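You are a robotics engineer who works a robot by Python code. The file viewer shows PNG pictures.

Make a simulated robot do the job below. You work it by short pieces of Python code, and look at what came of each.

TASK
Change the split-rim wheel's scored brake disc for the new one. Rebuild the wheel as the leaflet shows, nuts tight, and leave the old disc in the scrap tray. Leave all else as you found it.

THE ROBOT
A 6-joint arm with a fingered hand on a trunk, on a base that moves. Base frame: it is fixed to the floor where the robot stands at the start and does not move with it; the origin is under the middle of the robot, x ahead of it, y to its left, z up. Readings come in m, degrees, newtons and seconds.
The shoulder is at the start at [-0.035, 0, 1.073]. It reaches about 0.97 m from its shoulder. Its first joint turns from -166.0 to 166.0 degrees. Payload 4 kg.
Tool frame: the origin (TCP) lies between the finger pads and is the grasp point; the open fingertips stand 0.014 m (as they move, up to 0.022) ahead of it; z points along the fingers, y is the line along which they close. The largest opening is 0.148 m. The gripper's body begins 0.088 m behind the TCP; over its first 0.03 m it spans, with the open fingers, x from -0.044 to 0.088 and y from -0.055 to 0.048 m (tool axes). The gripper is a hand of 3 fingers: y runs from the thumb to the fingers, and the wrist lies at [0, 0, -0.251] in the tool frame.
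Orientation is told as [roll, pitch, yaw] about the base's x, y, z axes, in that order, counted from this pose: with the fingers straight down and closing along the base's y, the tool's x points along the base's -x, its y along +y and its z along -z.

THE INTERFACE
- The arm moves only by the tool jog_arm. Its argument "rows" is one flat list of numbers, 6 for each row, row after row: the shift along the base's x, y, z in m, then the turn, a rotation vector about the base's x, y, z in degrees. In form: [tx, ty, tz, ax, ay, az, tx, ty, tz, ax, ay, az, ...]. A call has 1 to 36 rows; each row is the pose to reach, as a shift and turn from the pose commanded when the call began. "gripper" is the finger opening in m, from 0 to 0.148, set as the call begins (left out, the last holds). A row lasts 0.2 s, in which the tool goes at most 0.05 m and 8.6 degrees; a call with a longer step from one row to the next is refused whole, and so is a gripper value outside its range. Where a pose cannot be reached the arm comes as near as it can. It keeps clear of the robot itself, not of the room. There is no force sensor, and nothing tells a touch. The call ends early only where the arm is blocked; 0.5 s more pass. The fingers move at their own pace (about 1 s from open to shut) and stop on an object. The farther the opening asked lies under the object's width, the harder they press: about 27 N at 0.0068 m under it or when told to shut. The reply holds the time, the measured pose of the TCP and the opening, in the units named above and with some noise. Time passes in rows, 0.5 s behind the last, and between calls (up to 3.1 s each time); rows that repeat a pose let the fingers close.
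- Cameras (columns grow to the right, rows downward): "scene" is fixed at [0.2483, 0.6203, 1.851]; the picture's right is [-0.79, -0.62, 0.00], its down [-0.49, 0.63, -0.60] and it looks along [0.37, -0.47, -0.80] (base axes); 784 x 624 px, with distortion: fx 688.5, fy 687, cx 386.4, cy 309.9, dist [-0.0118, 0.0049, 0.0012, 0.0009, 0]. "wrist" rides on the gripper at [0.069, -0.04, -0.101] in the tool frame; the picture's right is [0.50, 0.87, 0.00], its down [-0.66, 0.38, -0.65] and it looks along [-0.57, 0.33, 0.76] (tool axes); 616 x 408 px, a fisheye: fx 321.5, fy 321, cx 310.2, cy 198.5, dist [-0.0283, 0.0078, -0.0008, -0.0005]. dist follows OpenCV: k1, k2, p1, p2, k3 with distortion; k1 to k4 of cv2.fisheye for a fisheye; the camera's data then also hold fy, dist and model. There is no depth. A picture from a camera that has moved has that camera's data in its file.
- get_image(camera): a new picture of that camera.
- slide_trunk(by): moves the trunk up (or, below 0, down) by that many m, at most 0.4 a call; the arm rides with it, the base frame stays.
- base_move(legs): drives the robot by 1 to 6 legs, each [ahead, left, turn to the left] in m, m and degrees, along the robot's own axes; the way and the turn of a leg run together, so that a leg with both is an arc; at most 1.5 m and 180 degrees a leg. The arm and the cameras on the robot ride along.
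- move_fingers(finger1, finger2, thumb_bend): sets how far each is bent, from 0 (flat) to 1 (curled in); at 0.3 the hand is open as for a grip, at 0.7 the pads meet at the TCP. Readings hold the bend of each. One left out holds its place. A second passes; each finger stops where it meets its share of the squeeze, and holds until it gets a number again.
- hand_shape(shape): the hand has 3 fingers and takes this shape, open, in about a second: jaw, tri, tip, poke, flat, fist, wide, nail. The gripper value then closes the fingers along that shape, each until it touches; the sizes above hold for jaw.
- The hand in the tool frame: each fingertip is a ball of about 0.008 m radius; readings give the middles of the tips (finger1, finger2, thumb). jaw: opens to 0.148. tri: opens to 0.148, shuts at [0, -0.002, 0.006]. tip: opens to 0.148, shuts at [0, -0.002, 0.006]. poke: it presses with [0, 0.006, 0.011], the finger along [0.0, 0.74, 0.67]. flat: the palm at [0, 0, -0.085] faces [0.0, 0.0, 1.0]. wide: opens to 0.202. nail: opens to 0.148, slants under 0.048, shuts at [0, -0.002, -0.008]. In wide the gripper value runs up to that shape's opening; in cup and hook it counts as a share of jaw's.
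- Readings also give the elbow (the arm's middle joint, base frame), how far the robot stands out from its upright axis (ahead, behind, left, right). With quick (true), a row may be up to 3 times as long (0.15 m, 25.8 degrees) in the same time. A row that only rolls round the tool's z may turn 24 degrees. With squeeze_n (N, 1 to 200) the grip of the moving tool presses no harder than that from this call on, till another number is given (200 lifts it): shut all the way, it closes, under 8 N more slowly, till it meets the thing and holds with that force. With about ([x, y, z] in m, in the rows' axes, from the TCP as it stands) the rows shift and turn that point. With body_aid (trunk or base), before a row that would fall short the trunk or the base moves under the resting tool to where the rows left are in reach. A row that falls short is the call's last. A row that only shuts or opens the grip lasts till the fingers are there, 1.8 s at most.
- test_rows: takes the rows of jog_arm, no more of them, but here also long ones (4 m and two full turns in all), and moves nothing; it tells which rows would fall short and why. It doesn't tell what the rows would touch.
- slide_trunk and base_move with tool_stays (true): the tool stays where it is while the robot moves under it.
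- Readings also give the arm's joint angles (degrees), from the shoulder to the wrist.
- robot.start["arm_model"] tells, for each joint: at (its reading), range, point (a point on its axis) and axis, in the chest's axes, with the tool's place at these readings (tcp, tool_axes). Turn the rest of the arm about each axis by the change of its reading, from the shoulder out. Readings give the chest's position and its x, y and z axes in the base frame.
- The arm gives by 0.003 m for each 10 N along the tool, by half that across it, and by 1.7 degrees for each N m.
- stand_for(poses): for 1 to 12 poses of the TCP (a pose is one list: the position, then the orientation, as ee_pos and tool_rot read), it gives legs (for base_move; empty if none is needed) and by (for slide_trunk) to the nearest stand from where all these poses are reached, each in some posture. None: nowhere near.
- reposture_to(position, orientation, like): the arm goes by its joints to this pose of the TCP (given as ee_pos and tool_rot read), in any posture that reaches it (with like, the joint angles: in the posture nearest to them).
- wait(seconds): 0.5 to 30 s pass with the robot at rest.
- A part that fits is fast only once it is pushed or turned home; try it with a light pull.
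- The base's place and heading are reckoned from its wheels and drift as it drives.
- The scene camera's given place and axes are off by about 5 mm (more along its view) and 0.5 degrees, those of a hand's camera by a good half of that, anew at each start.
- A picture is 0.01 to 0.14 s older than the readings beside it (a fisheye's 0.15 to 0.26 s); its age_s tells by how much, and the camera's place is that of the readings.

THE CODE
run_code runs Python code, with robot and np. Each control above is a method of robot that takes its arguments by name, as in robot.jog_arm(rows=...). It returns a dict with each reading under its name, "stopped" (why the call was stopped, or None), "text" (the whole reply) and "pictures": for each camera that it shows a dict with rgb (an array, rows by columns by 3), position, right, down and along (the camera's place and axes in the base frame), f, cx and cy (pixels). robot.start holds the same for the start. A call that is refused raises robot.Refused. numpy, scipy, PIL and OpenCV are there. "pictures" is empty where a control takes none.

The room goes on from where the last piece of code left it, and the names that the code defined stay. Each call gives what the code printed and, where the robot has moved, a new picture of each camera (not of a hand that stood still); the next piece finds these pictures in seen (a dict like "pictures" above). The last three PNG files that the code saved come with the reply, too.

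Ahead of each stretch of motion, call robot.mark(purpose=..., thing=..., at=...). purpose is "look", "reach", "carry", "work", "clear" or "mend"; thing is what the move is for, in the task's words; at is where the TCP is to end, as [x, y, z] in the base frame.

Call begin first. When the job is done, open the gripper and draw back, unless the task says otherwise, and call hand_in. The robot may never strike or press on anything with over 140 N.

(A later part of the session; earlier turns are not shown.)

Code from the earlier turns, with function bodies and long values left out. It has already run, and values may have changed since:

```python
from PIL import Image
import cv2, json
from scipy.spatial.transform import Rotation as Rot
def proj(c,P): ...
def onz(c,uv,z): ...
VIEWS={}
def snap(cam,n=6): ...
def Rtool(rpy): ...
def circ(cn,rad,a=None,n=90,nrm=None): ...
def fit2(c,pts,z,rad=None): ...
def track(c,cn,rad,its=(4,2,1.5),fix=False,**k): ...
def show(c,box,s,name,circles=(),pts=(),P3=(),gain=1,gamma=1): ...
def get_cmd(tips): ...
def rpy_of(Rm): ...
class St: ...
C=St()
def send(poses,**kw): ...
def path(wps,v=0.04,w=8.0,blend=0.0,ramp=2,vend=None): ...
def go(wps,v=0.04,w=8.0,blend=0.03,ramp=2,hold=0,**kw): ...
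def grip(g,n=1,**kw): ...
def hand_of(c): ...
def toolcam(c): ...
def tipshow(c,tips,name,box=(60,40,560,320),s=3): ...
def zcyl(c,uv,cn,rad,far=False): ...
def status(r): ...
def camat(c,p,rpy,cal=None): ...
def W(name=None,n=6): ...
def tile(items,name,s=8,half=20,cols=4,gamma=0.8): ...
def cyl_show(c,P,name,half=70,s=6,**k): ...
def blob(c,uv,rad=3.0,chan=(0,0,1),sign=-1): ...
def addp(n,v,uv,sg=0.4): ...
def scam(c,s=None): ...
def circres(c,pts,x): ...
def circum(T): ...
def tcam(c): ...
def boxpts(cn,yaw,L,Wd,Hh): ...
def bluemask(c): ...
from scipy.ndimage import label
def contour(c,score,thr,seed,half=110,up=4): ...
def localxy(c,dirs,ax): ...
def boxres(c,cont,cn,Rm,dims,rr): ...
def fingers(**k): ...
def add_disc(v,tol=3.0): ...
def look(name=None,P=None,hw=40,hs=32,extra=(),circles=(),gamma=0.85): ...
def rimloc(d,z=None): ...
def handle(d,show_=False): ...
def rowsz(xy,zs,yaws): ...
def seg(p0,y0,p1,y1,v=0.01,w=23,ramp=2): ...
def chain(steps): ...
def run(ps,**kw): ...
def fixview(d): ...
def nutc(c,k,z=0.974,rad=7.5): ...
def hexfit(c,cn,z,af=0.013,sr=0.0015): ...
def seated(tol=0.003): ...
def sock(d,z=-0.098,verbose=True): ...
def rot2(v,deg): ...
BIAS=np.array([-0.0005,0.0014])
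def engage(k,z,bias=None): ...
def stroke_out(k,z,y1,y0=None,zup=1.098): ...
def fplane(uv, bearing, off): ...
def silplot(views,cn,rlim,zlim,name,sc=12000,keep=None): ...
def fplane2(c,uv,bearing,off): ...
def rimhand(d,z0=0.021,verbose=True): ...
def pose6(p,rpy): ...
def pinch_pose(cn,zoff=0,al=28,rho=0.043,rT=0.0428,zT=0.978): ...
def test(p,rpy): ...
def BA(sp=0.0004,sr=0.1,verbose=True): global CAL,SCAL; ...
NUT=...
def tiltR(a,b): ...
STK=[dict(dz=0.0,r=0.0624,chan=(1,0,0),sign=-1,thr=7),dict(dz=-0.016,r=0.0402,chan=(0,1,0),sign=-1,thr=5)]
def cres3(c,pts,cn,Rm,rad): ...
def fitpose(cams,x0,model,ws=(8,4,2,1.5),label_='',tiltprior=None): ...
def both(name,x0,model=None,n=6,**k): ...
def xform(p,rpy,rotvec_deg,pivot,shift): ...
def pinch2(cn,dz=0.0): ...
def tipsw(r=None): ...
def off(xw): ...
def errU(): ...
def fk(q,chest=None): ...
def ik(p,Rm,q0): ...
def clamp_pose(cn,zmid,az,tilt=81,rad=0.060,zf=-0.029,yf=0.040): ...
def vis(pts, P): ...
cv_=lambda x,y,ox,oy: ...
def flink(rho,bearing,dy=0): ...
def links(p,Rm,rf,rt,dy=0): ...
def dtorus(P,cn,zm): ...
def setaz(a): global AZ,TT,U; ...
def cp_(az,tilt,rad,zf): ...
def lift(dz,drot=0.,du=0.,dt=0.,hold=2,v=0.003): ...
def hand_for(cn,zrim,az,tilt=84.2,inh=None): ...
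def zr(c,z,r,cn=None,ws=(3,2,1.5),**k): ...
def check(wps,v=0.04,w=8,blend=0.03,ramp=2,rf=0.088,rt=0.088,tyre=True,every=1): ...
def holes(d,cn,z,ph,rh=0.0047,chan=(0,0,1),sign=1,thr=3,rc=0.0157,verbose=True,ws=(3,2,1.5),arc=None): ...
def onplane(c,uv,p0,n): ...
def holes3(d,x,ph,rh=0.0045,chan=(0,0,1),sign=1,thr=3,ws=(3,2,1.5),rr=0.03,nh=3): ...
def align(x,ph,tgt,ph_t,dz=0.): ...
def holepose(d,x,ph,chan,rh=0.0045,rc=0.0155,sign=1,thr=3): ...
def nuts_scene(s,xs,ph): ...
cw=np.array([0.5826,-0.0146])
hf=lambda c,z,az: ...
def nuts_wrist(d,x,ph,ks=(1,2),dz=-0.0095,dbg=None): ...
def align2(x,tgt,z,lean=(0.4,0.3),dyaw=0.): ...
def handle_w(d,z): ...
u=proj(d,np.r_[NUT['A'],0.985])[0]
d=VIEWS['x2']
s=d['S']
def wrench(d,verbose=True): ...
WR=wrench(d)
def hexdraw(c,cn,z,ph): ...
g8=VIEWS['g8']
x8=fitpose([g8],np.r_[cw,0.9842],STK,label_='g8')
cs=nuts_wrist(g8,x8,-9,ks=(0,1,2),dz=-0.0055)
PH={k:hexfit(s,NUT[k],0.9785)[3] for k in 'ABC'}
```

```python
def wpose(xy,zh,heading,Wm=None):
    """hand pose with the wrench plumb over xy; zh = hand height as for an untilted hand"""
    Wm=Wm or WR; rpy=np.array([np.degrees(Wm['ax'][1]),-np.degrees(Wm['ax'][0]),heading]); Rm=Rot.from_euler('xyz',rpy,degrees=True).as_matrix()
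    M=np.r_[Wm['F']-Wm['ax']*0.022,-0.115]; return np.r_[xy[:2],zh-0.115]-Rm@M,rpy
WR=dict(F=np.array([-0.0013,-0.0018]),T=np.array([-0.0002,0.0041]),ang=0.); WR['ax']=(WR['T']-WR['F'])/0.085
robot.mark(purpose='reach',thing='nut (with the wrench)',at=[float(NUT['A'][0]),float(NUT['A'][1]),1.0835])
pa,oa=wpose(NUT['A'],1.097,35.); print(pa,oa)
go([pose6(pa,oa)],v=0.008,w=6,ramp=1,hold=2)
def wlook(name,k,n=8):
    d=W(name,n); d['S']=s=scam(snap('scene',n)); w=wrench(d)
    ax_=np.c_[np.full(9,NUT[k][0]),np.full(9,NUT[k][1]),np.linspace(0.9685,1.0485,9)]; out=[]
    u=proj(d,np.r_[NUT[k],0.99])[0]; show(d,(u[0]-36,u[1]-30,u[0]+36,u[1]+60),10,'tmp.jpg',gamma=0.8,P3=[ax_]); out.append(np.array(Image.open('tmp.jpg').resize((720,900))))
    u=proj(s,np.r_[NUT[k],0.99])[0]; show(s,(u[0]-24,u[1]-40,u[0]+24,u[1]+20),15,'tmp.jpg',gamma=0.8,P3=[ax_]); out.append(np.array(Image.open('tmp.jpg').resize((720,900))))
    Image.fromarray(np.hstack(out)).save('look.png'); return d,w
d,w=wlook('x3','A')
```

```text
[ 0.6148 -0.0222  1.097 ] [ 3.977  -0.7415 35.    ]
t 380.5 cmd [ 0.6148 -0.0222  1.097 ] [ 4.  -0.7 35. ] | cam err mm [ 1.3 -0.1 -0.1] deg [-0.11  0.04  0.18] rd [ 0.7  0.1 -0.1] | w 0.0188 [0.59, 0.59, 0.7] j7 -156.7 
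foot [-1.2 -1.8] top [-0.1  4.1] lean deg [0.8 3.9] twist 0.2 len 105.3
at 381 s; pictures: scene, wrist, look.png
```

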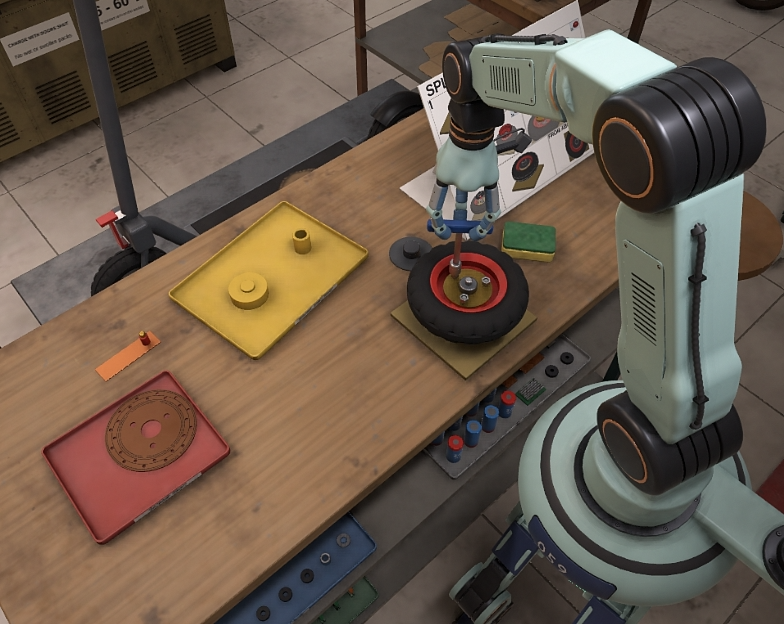

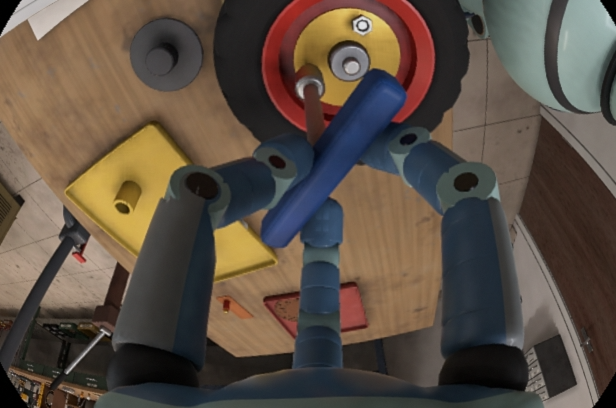

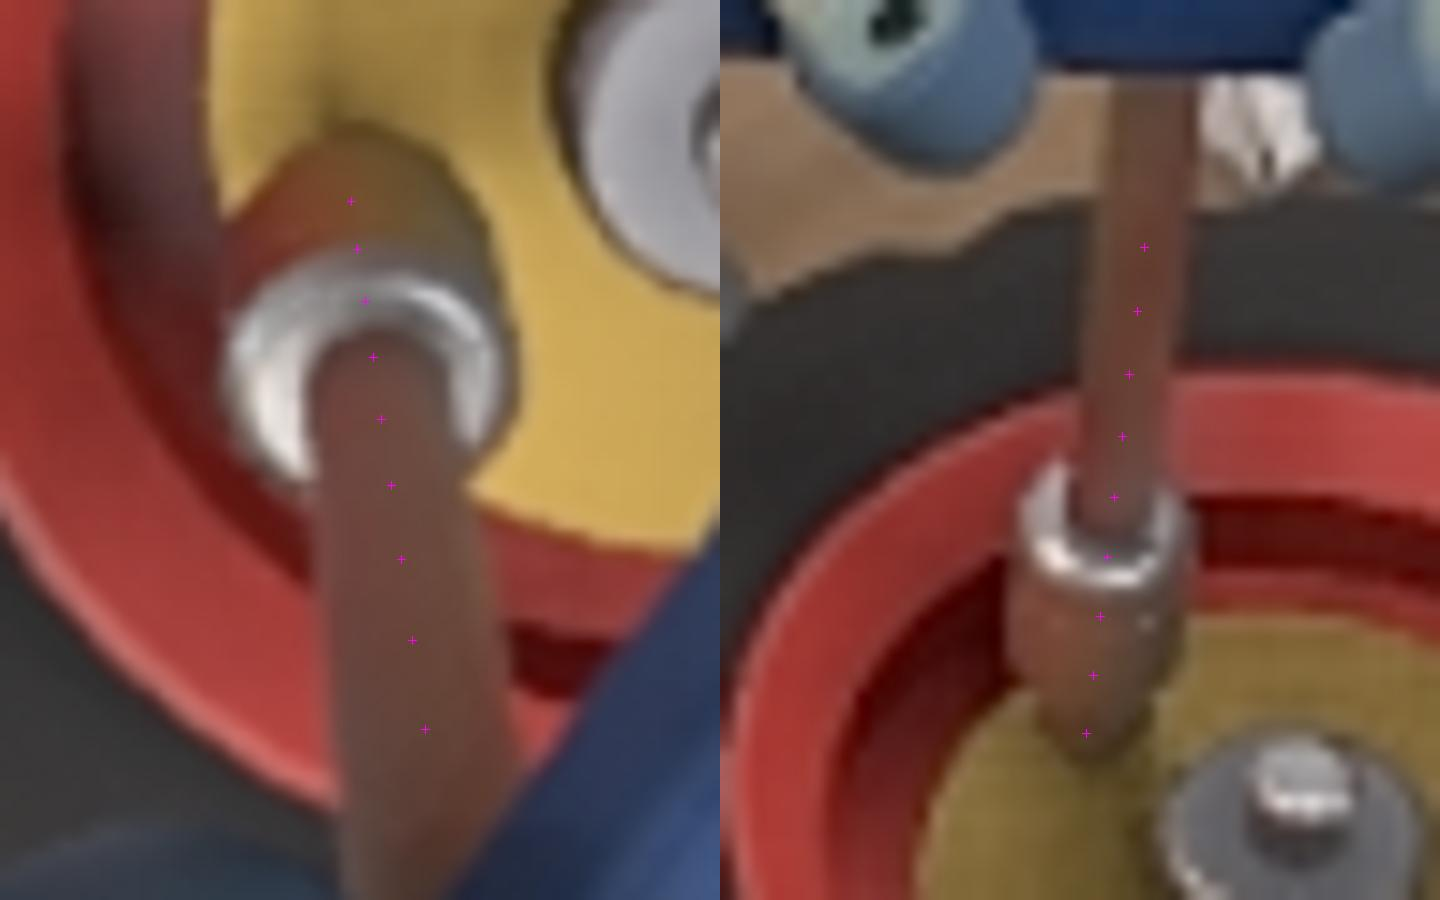

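```python
def wrows(xy,steps,Wm=None):
    """steps: (zh,heading,v or w); rows about the wrench's own axis"""
    out=[]; z,h=WS['z'],WS['h']
    for z1,h1,*k in steps:
        v=k[0] if k else 0.007; w=k[1] if len(k)>1 else 23.; ramp=k[2] if len(k)>2 else (2 if abs(h1-h)>60 else 0)
        L=max(abs(z1-z)/v,abs(h1-h)/w); n=1
        while True:
            i=np.arange(n); wt=np.minimum(1,np.minimum((i+1)/ramp,(n-i)/ramp)) if ramp else np.ones(n)
            if wt.sum()>=L-1e-9: break
            n+=1
        for t_ in np.cumsum(wt)/wt.sum(): out.append(wpose(xy,z+(z1-z)*t_,h+(h1-h)*t_,Wm))
        z,h=z1,h1
    return out,z,h
WS=dict(z=1.097,h=35.)
def wgo(xy,steps,**kw):
    ps,z,h=wrows(xy,steps)
    while ps:
        r=send(ps[:36],**kw); ps=ps[36:]
    WS.update(z=z,h=h); f=np.array(r['fingertips']); tw=np.degrees(np.arctan2(f[0,1]-f[1,1],f[0,0]-f[1,0]))
    print('   tips',f.round(4).tolist(),'finger twist %.1f'%tw); return tw
wgo(NUT['A'],[(1.0835,35.,0.0045),(1.0835,35.)])
d,w=wlook('x4','A')
```

```text
t 381.4 cmd [ 0.6148 -0.0222  1.0835] [ 4.  -0.7 35. ] | cam err mm [ 1.5  0.7 -1.1] deg [-0.18  0.02  0.1 ] rd [ 0.1 -0.5  0.2] | w 0.0188 [0.59, 0.59, 0.7] j7 -157.1 
   tips [[0.0209, 0.0168, 0.0093], [-0.0211, 0.0169, 0.0101], [-0.0002, -0.0087, 0.0063]] finger twist -0.1
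foot [-1.6 -1.1] top [0.  4.1] lean deg [1.1 3.4] twist 0.1 len 105.1
at 381 s; pictures: scene, wrist, look.png
```

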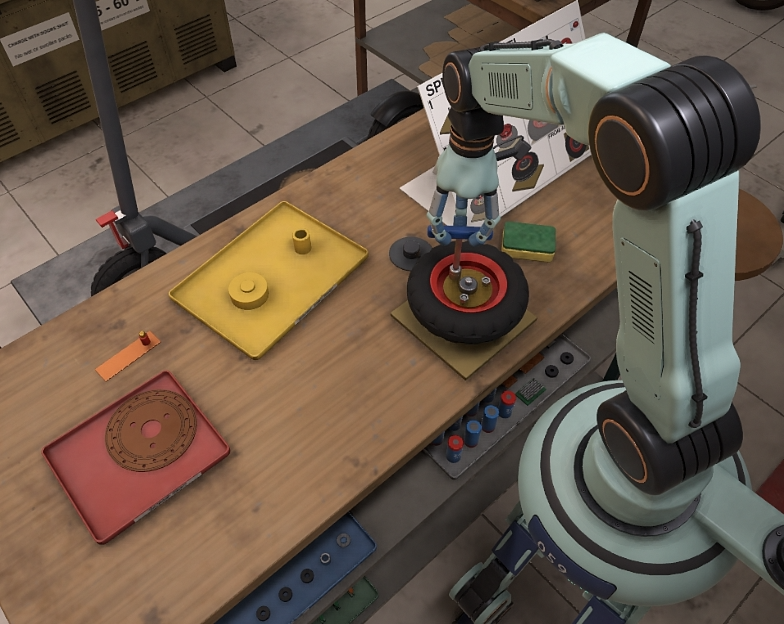

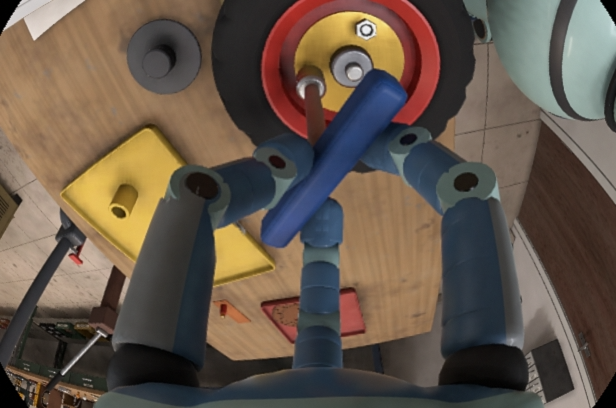

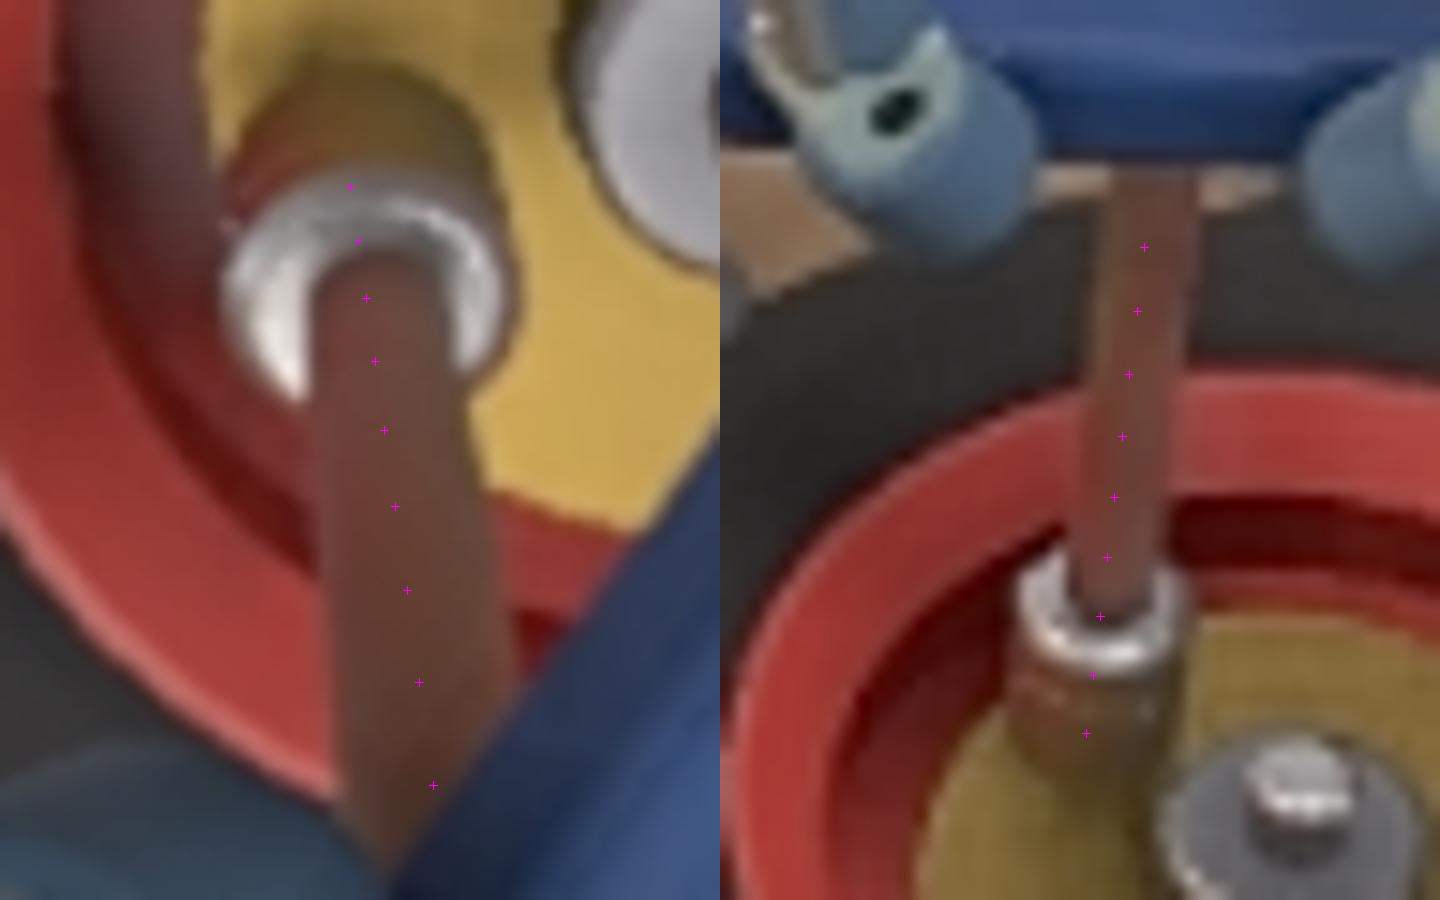

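```python
WR=dict(F=np.array([-0.0015,-0.0013]),T=np.array([-0.0001,0.0041]),ang=0.); WR['ax']=(WR['T']-WR['F'])/0.085
robot.mark(purpose='work',thing='nut (with the wrench)',at=[float(NUT['A'][0]),float(NUT['A'][1]),1.0835])
QK={}
try: wgo(NUT['A'],[(1.0835,-265.)])
except robot.Refused as e:
    print('refused',e); QK=dict(quick=True); wgo(NUT['A'],[(1.0835,-265.)],**QK)
d,w=wlook('x5','A')
```

```text
t 384.8 cmd [ 0.6167 -0.0181  1.0835] [   3.6   -0.9 -265. ] | cam err mm [ 0.7 -0.3 -0.5] deg [0.   0.09 0.12] rd [-0.2 -0.9  0.1] | w 0.0179 [0.59, 0.59, 0.7] j7 147.4 
   tips [[0.0194, 0.0171, 0.0101], [-0.0209, 0.0174, 0.0102], [-0.0002, -0.0087, 0.0063]] finger twist -0.4
foot [-1.7 -0.7] top [0.4 4. ] lean deg [1.4 3.2] twist -0.4 len 105.2
at 385 s; pictures: scene, wrist, look.png
```

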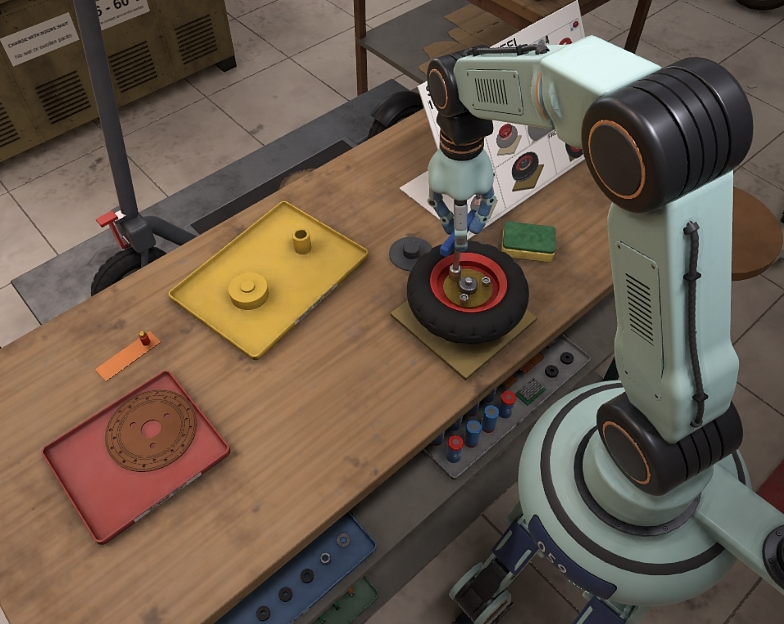

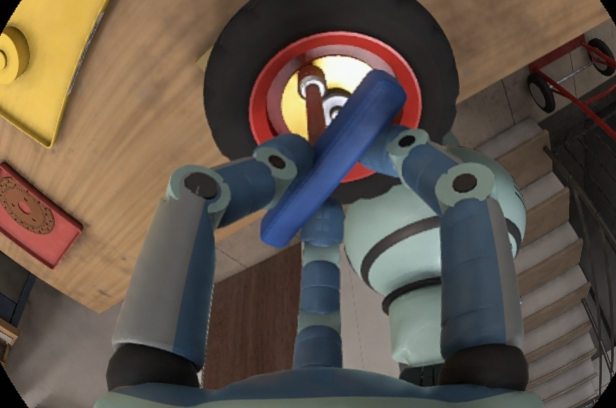

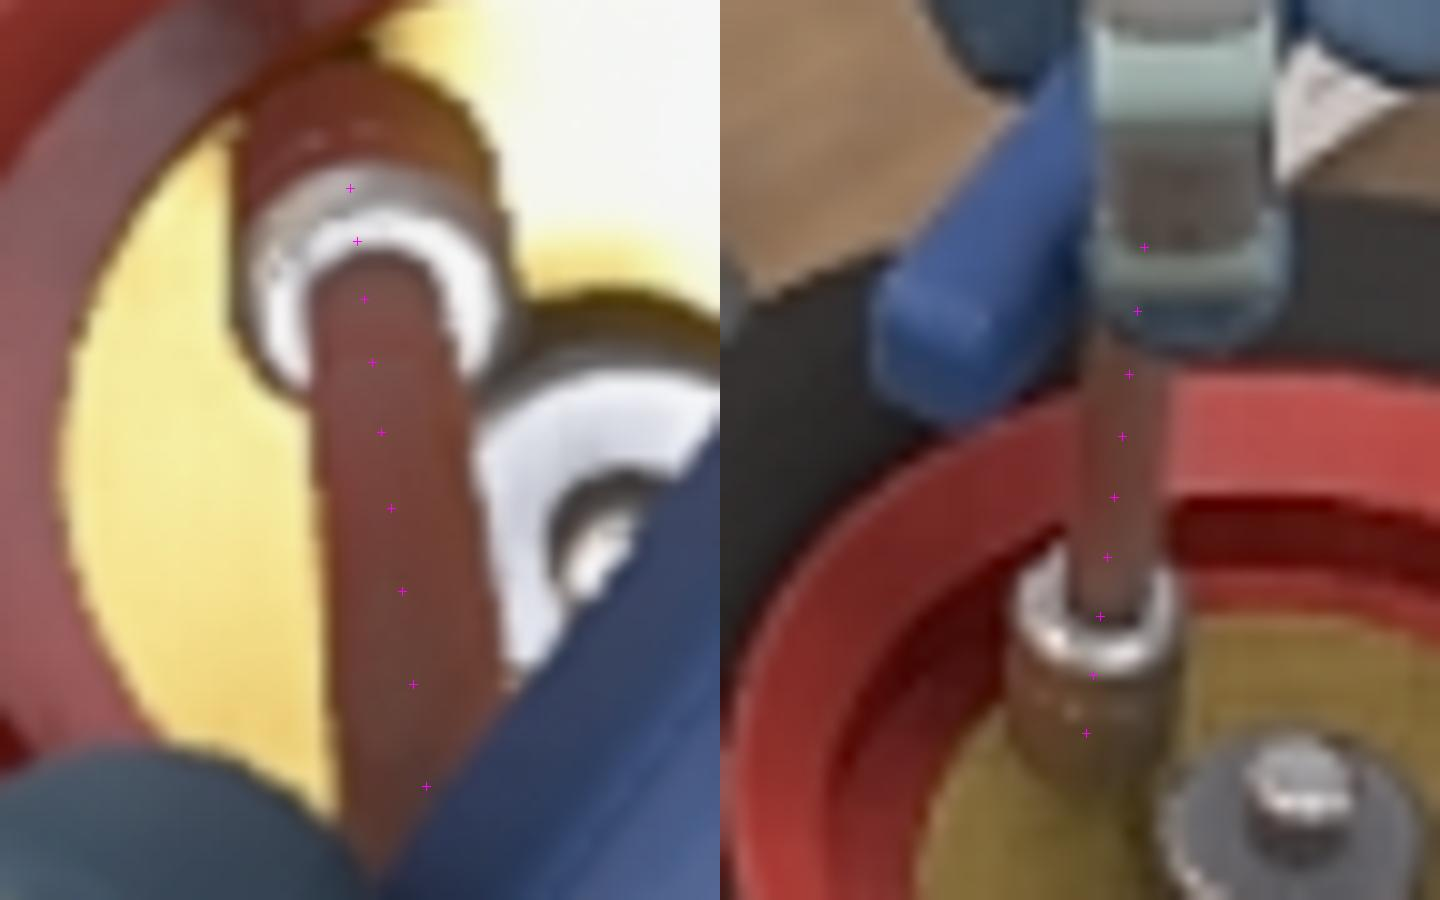

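```python
def setW(F,T):
    global WR
    WR=dict(F=np.array(F,float),T=np.array(T,float),ang=0.); WR['ax']=(WR['T']-WR['F'])/0.085
setW([-0.0016,-0.0009],[0.0002,0.004])
def on(k,z,h):
    wgo(NUT[k],[(z,h,0.0048)]); seated()
wgo(NUT['A'],[(1.097,-265.),(1.097,37.)])
d=W(n=4); w=wrench(d)
on('A',1.083,37.)
wgo(NUT['A'],[(1.083,-265.),(1.107,-265.,0.012),(1.107,37.)])
d,w=wlook('x6','A',10); print([nutc(d['S'],k,0.977) for k in 'ABC'],hexfit(d['S'],NUT['A'],0.9765))
```

```text
t 388.6 cmd [ 0.6145 -0.0222  1.097 ] [ 3.3 -1.2 37. ] | cam err mm [-0.1  1.6 -0.4] deg [0.24 0.16 0.2 ] rd [-0.2 -0.6 -0.8] | w 0.0177 [0.6, 0.59, 0.7] j7 -159.1 
   tips [[0.0189, 0.0166, 0.0098], [-0.0209, 0.0174, 0.0102], [-0.0002, -0.0087, 0.0063]] finger twist -1.2
foot [-1.5 -1.9] top [-0.   3.9] lean deg [1.  3.9] twist -0.6 len 104.8
t 389.5 cmd [ 0.6145 -0.0222  1.083 ] [ 3.3 -1.2 37. ] | cam err mm [0.5 0.8 6.4] deg [ 0.09 -0.12  0.06] rd [-1.  -1.6  6.8] | w 0.0172 [0.6, 0.6, 0.7] j7 -159.3 
   tips [[0.018, 0.018, 0.0093], [-0.019, 0.0179, 0.0106], [0.0, -0.0083, 0.0076]] finger twist 0.2
Traceback (most recent call last):
  File "code158", line 9, in <module>
    on('A',1.083,37.)
    ~~^^^^^^^^^^^^^^^
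  File "code158", line 6, in on
    wgo(NUT[k],[(z,h,0.0048)]); seated()
                                ~~~~~~^^
  File "code57", line 4, in seated
    assert dz<tol,'socket high by %.4f'%dz
           ^^^^^^
AssertionError: socket high by 0.0066
at 390 s; pictures: scene, wrist
```

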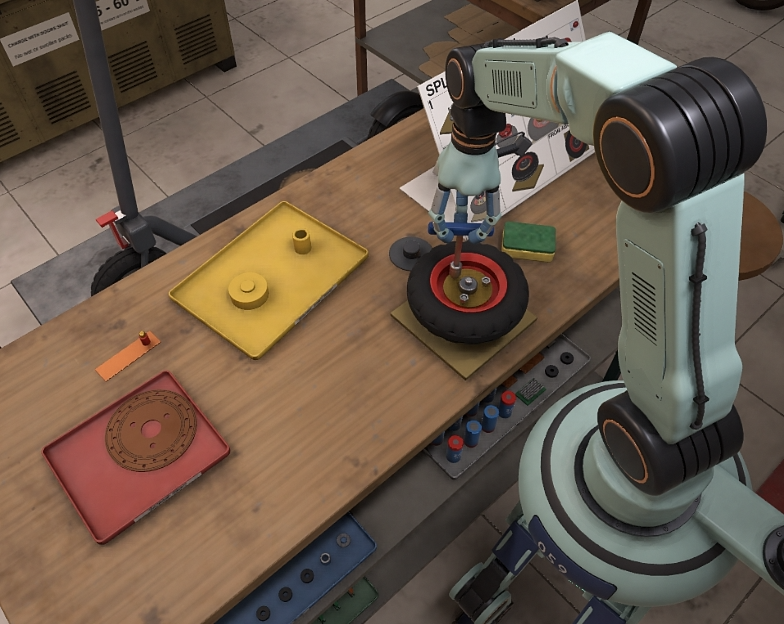

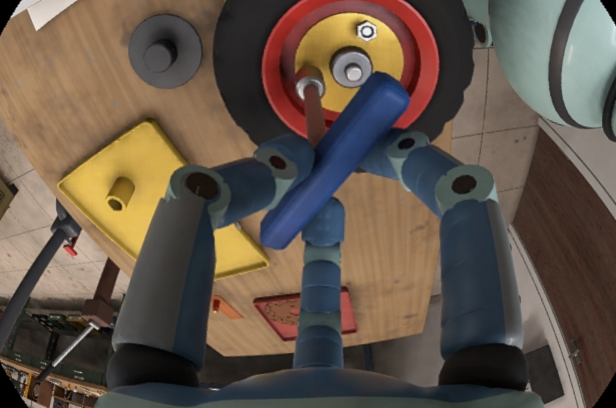

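```python
d,w=wlook('x6','A',10)
```

```text
foot [-1.  -1.4] top [0.8 5. ] lean deg [1.2 4.3] twist -0.7 len 106.2
at 390 s; pictures: look.png
```

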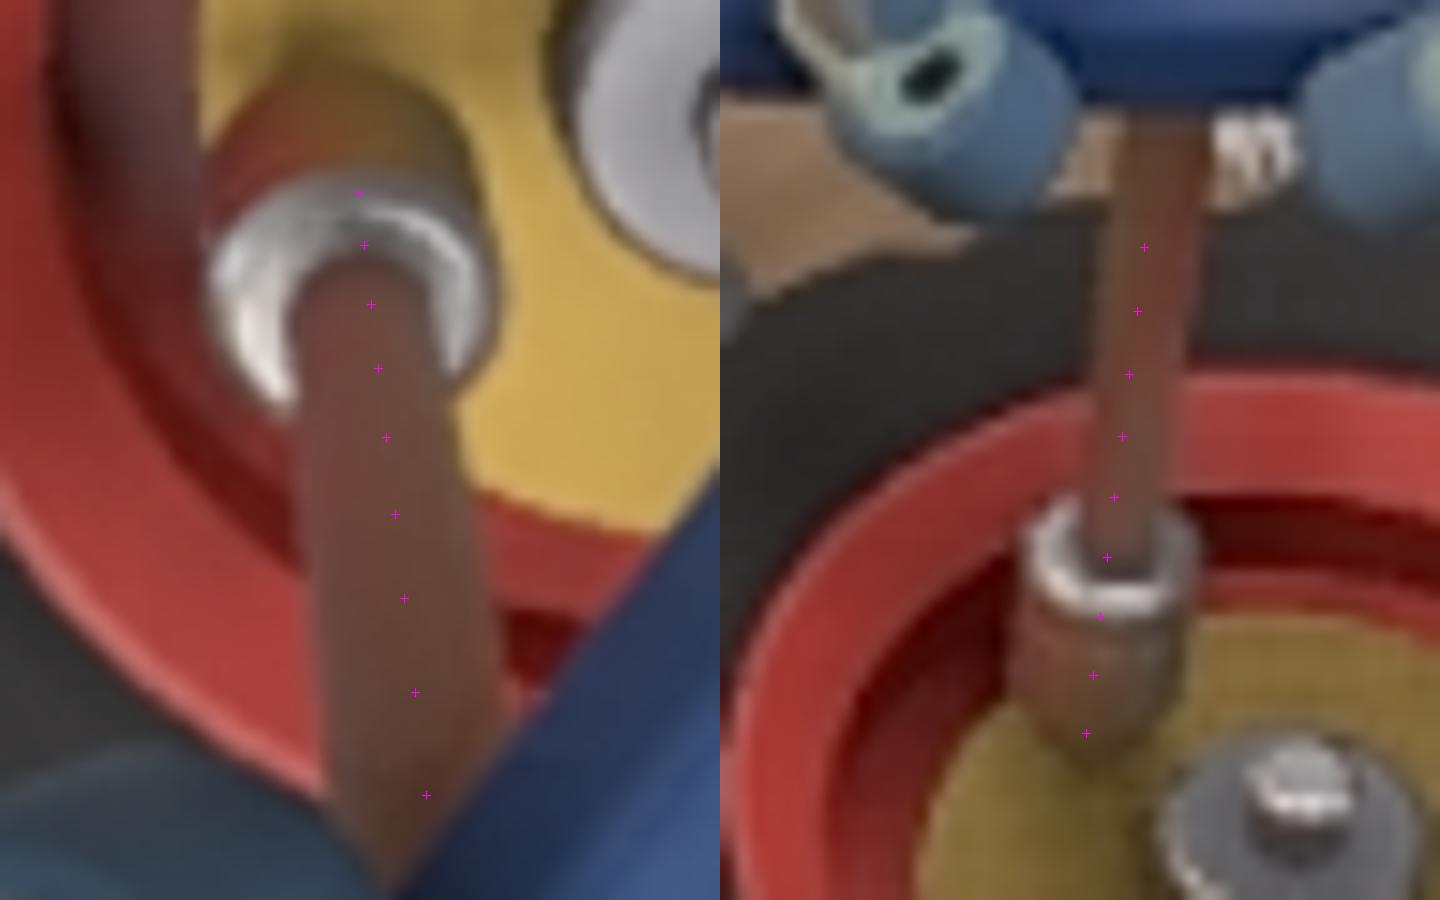

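```python
NW={'A':np.array([0.6113,-0.0187]),'B':np.array([0.5708,0.0133]),'C':np.array([0.5630,-0.0375])}
robot.mark(purpose='mend',thing='nut (with the wrench)',at=[float(NW['A'][0]),float(NW['A'][1]),1.083])
WS.update(z=1.083,h=37.); setW([-0.0013,-0.0017],[0.0002,0.0043])
wgo(NW['A'],[(1.096,36.,0.007),(1.096,36.),(1.096,36.)])
d,w=wlook('x7','A',8)
```

```text
t 390.4 cmd [ 0.6139 -0.0228  1.096 ] [ 4. -1. 36.] | cam err mm [ 1.1  0.4 -0.9] deg [-0.01 -0.09  0.26] rd [ 0.1 -0.6 -0.3] | w 0.0175 [0.6, 0.59, 0.7] j7 -158.4 
   tips [[0.018, 0.018, 0.0093], [-0.019, 0.0179, 0.0106], [-0.0003, -0.0096, 0.0066]] finger twist 0.2
foot [-1.3 -0.3] top [0.3 4.7] lean deg [1.  3.3] twist -0.7 len 105.7
at 390 s; pictures: scene, wrist, look.png
```

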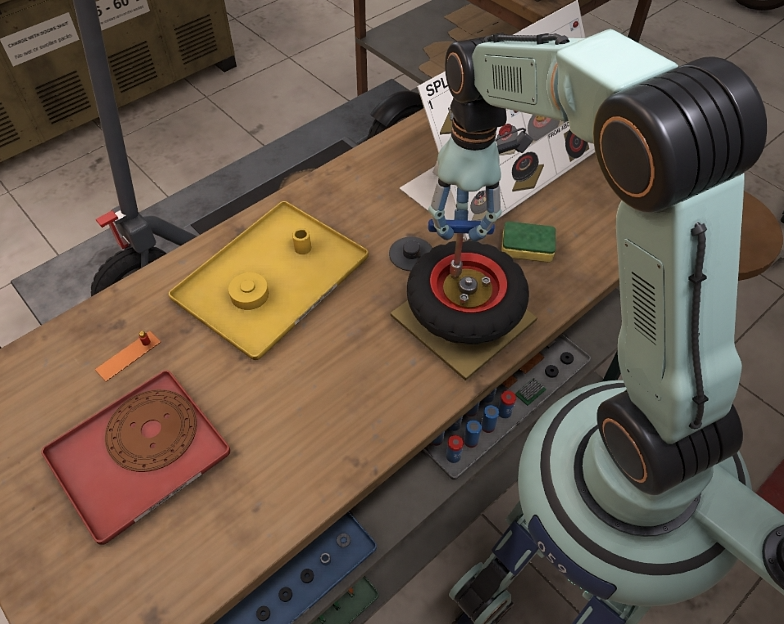

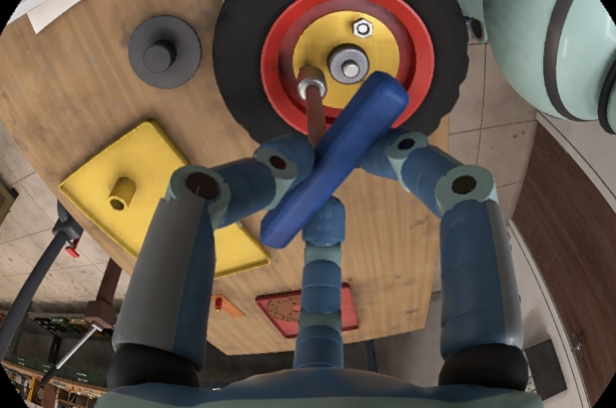

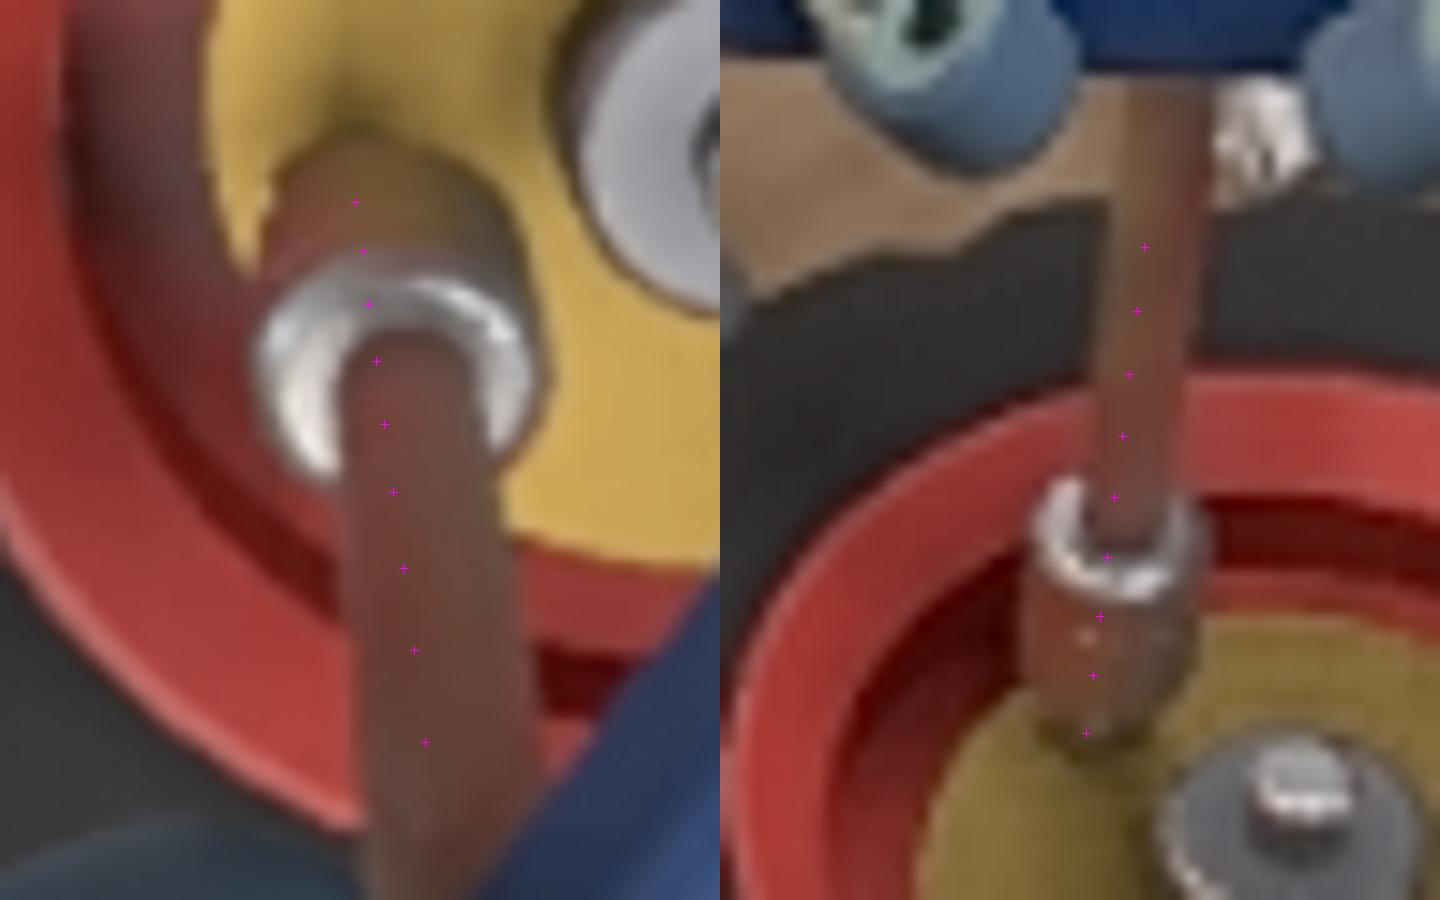

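```python
NW['A']=np.array([0.6113,-0.0184]); setW([-0.00165,-0.0005],[-0.0002,0.0044])
print(C.r['joints allow a turn about the tool\'s z of'])
def on(k,z,h):
    z0=WS['z']; wgo(NW[k],[(z0-0.002,h,0.005,8),(1.087,h,0.004)])
    dz=0.5*(C.hp[2]+C.r['ee_pos'][2])-C.p[2]; print('   high by %.1f mm'%(dz*1e3)); return dz
dz=on('A',1.083,40.)
d,w=wlook('x8','A',6)
```

```text
[330.0, -10.0]
t 391.5 cmd [ 0.6145 -0.0221  1.0869] [ 3.3 -1.  40. ] | cam err mm [ 0.5  1.2 -0.4] deg [ 0.02 -0.15  0.06] rd [-0.3 -0.2 -0.3] | w 0.0175 [0.6, 0.59, 0.7] j7 -161.8 
   tips [[0.018, 0.018, 0.0093], [-0.019, 0.0179, 0.0106], [-0.0003, -0.0096, 0.0066]] finger twist 0.2
   high by -0.3 mm
foot [-1.1 -0.6] top [0.6 4.7] lean deg [1.2 3.6] twist -0.6 len 105.6
at 391 s; pictures: scene, wrist, look.png
```

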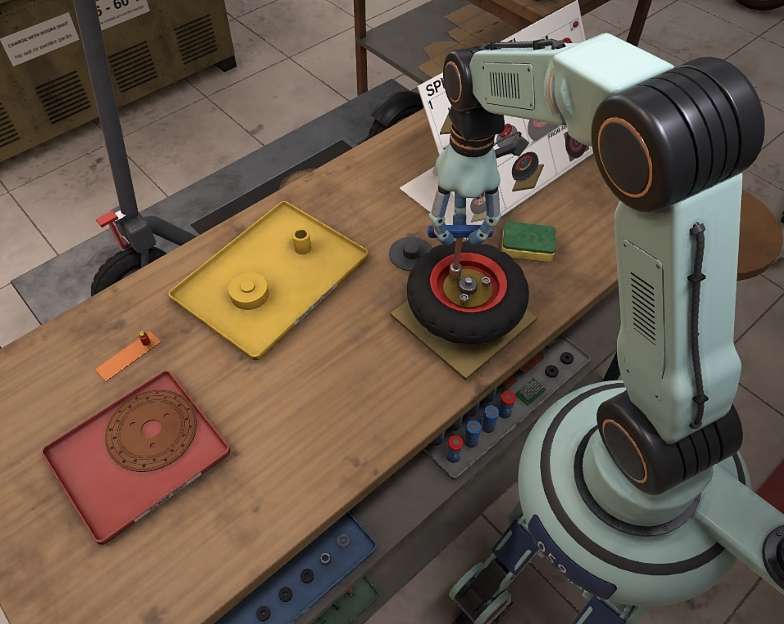

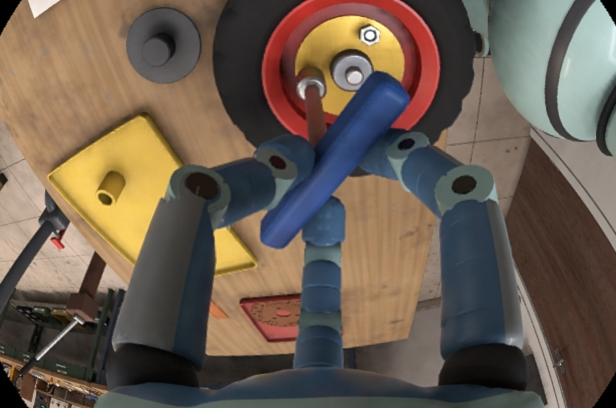

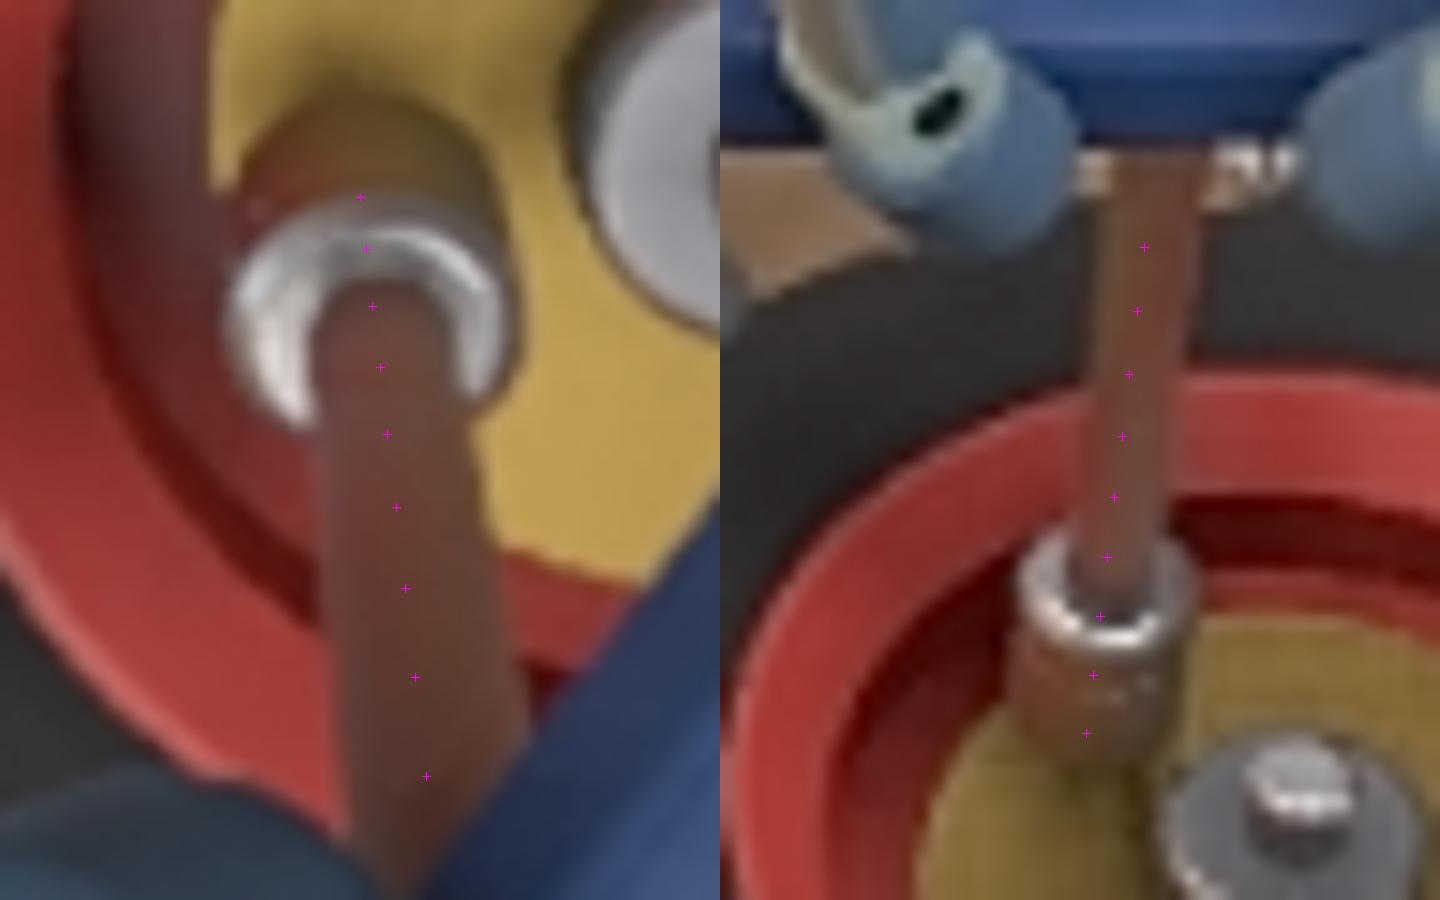

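```python
robot.mark(purpose='work',thing='nut (with the wrench)',at=[float(NW['A'][0]),float(NW['A'][1]),1.082])
wgo(NW['A'],[(1.082,40.,0.005),(1.082,-276.),(1.107,-276.,0.0125),(1.107,30.)])
d,w=wlook('x9','A',10); print([nutc(d['S'],k,0.977) for k in 'ABC'],hexfit(d['S'],NUT['A'],0.9765))
```

```text
t 398.4 cmd [ 0.6138 -0.0226  1.1069] [ 3.3 -1.  30. ] | cam err mm [2.  0.8 0.3] deg [ 0.24 -0.22  0.21] rd [-0.2 -0.1  0.8] | w 0.0169 [0.6, 0.6, 0.7] j7 -152.3 
   tips [[0.018, 0.018, 0.0093], [-0.019, 0.0179, 0.0106], [-0.0003, -0.0096, 0.0066]] finger twist 0.2
foot [-1.8 -1. ] top [-0.6  4.4] lean deg [0.8 3.6] twist -1.0 len 105.2
[(array([454.57, 273.59]), np.float64(0.9759), np.float64(0.3), 35.4), (array([463.79, 296.62]), np.float64(0.9788), np.float64(0.17), 41.6), (array([485.61, 279.55]), np.float64(0.9781), np.float64(0.18), 43.1)] [ 1.6612 -0.0006 -0.      0.9829  1.9128]
at 398 s; pictures: scene, wrist, look.png
```

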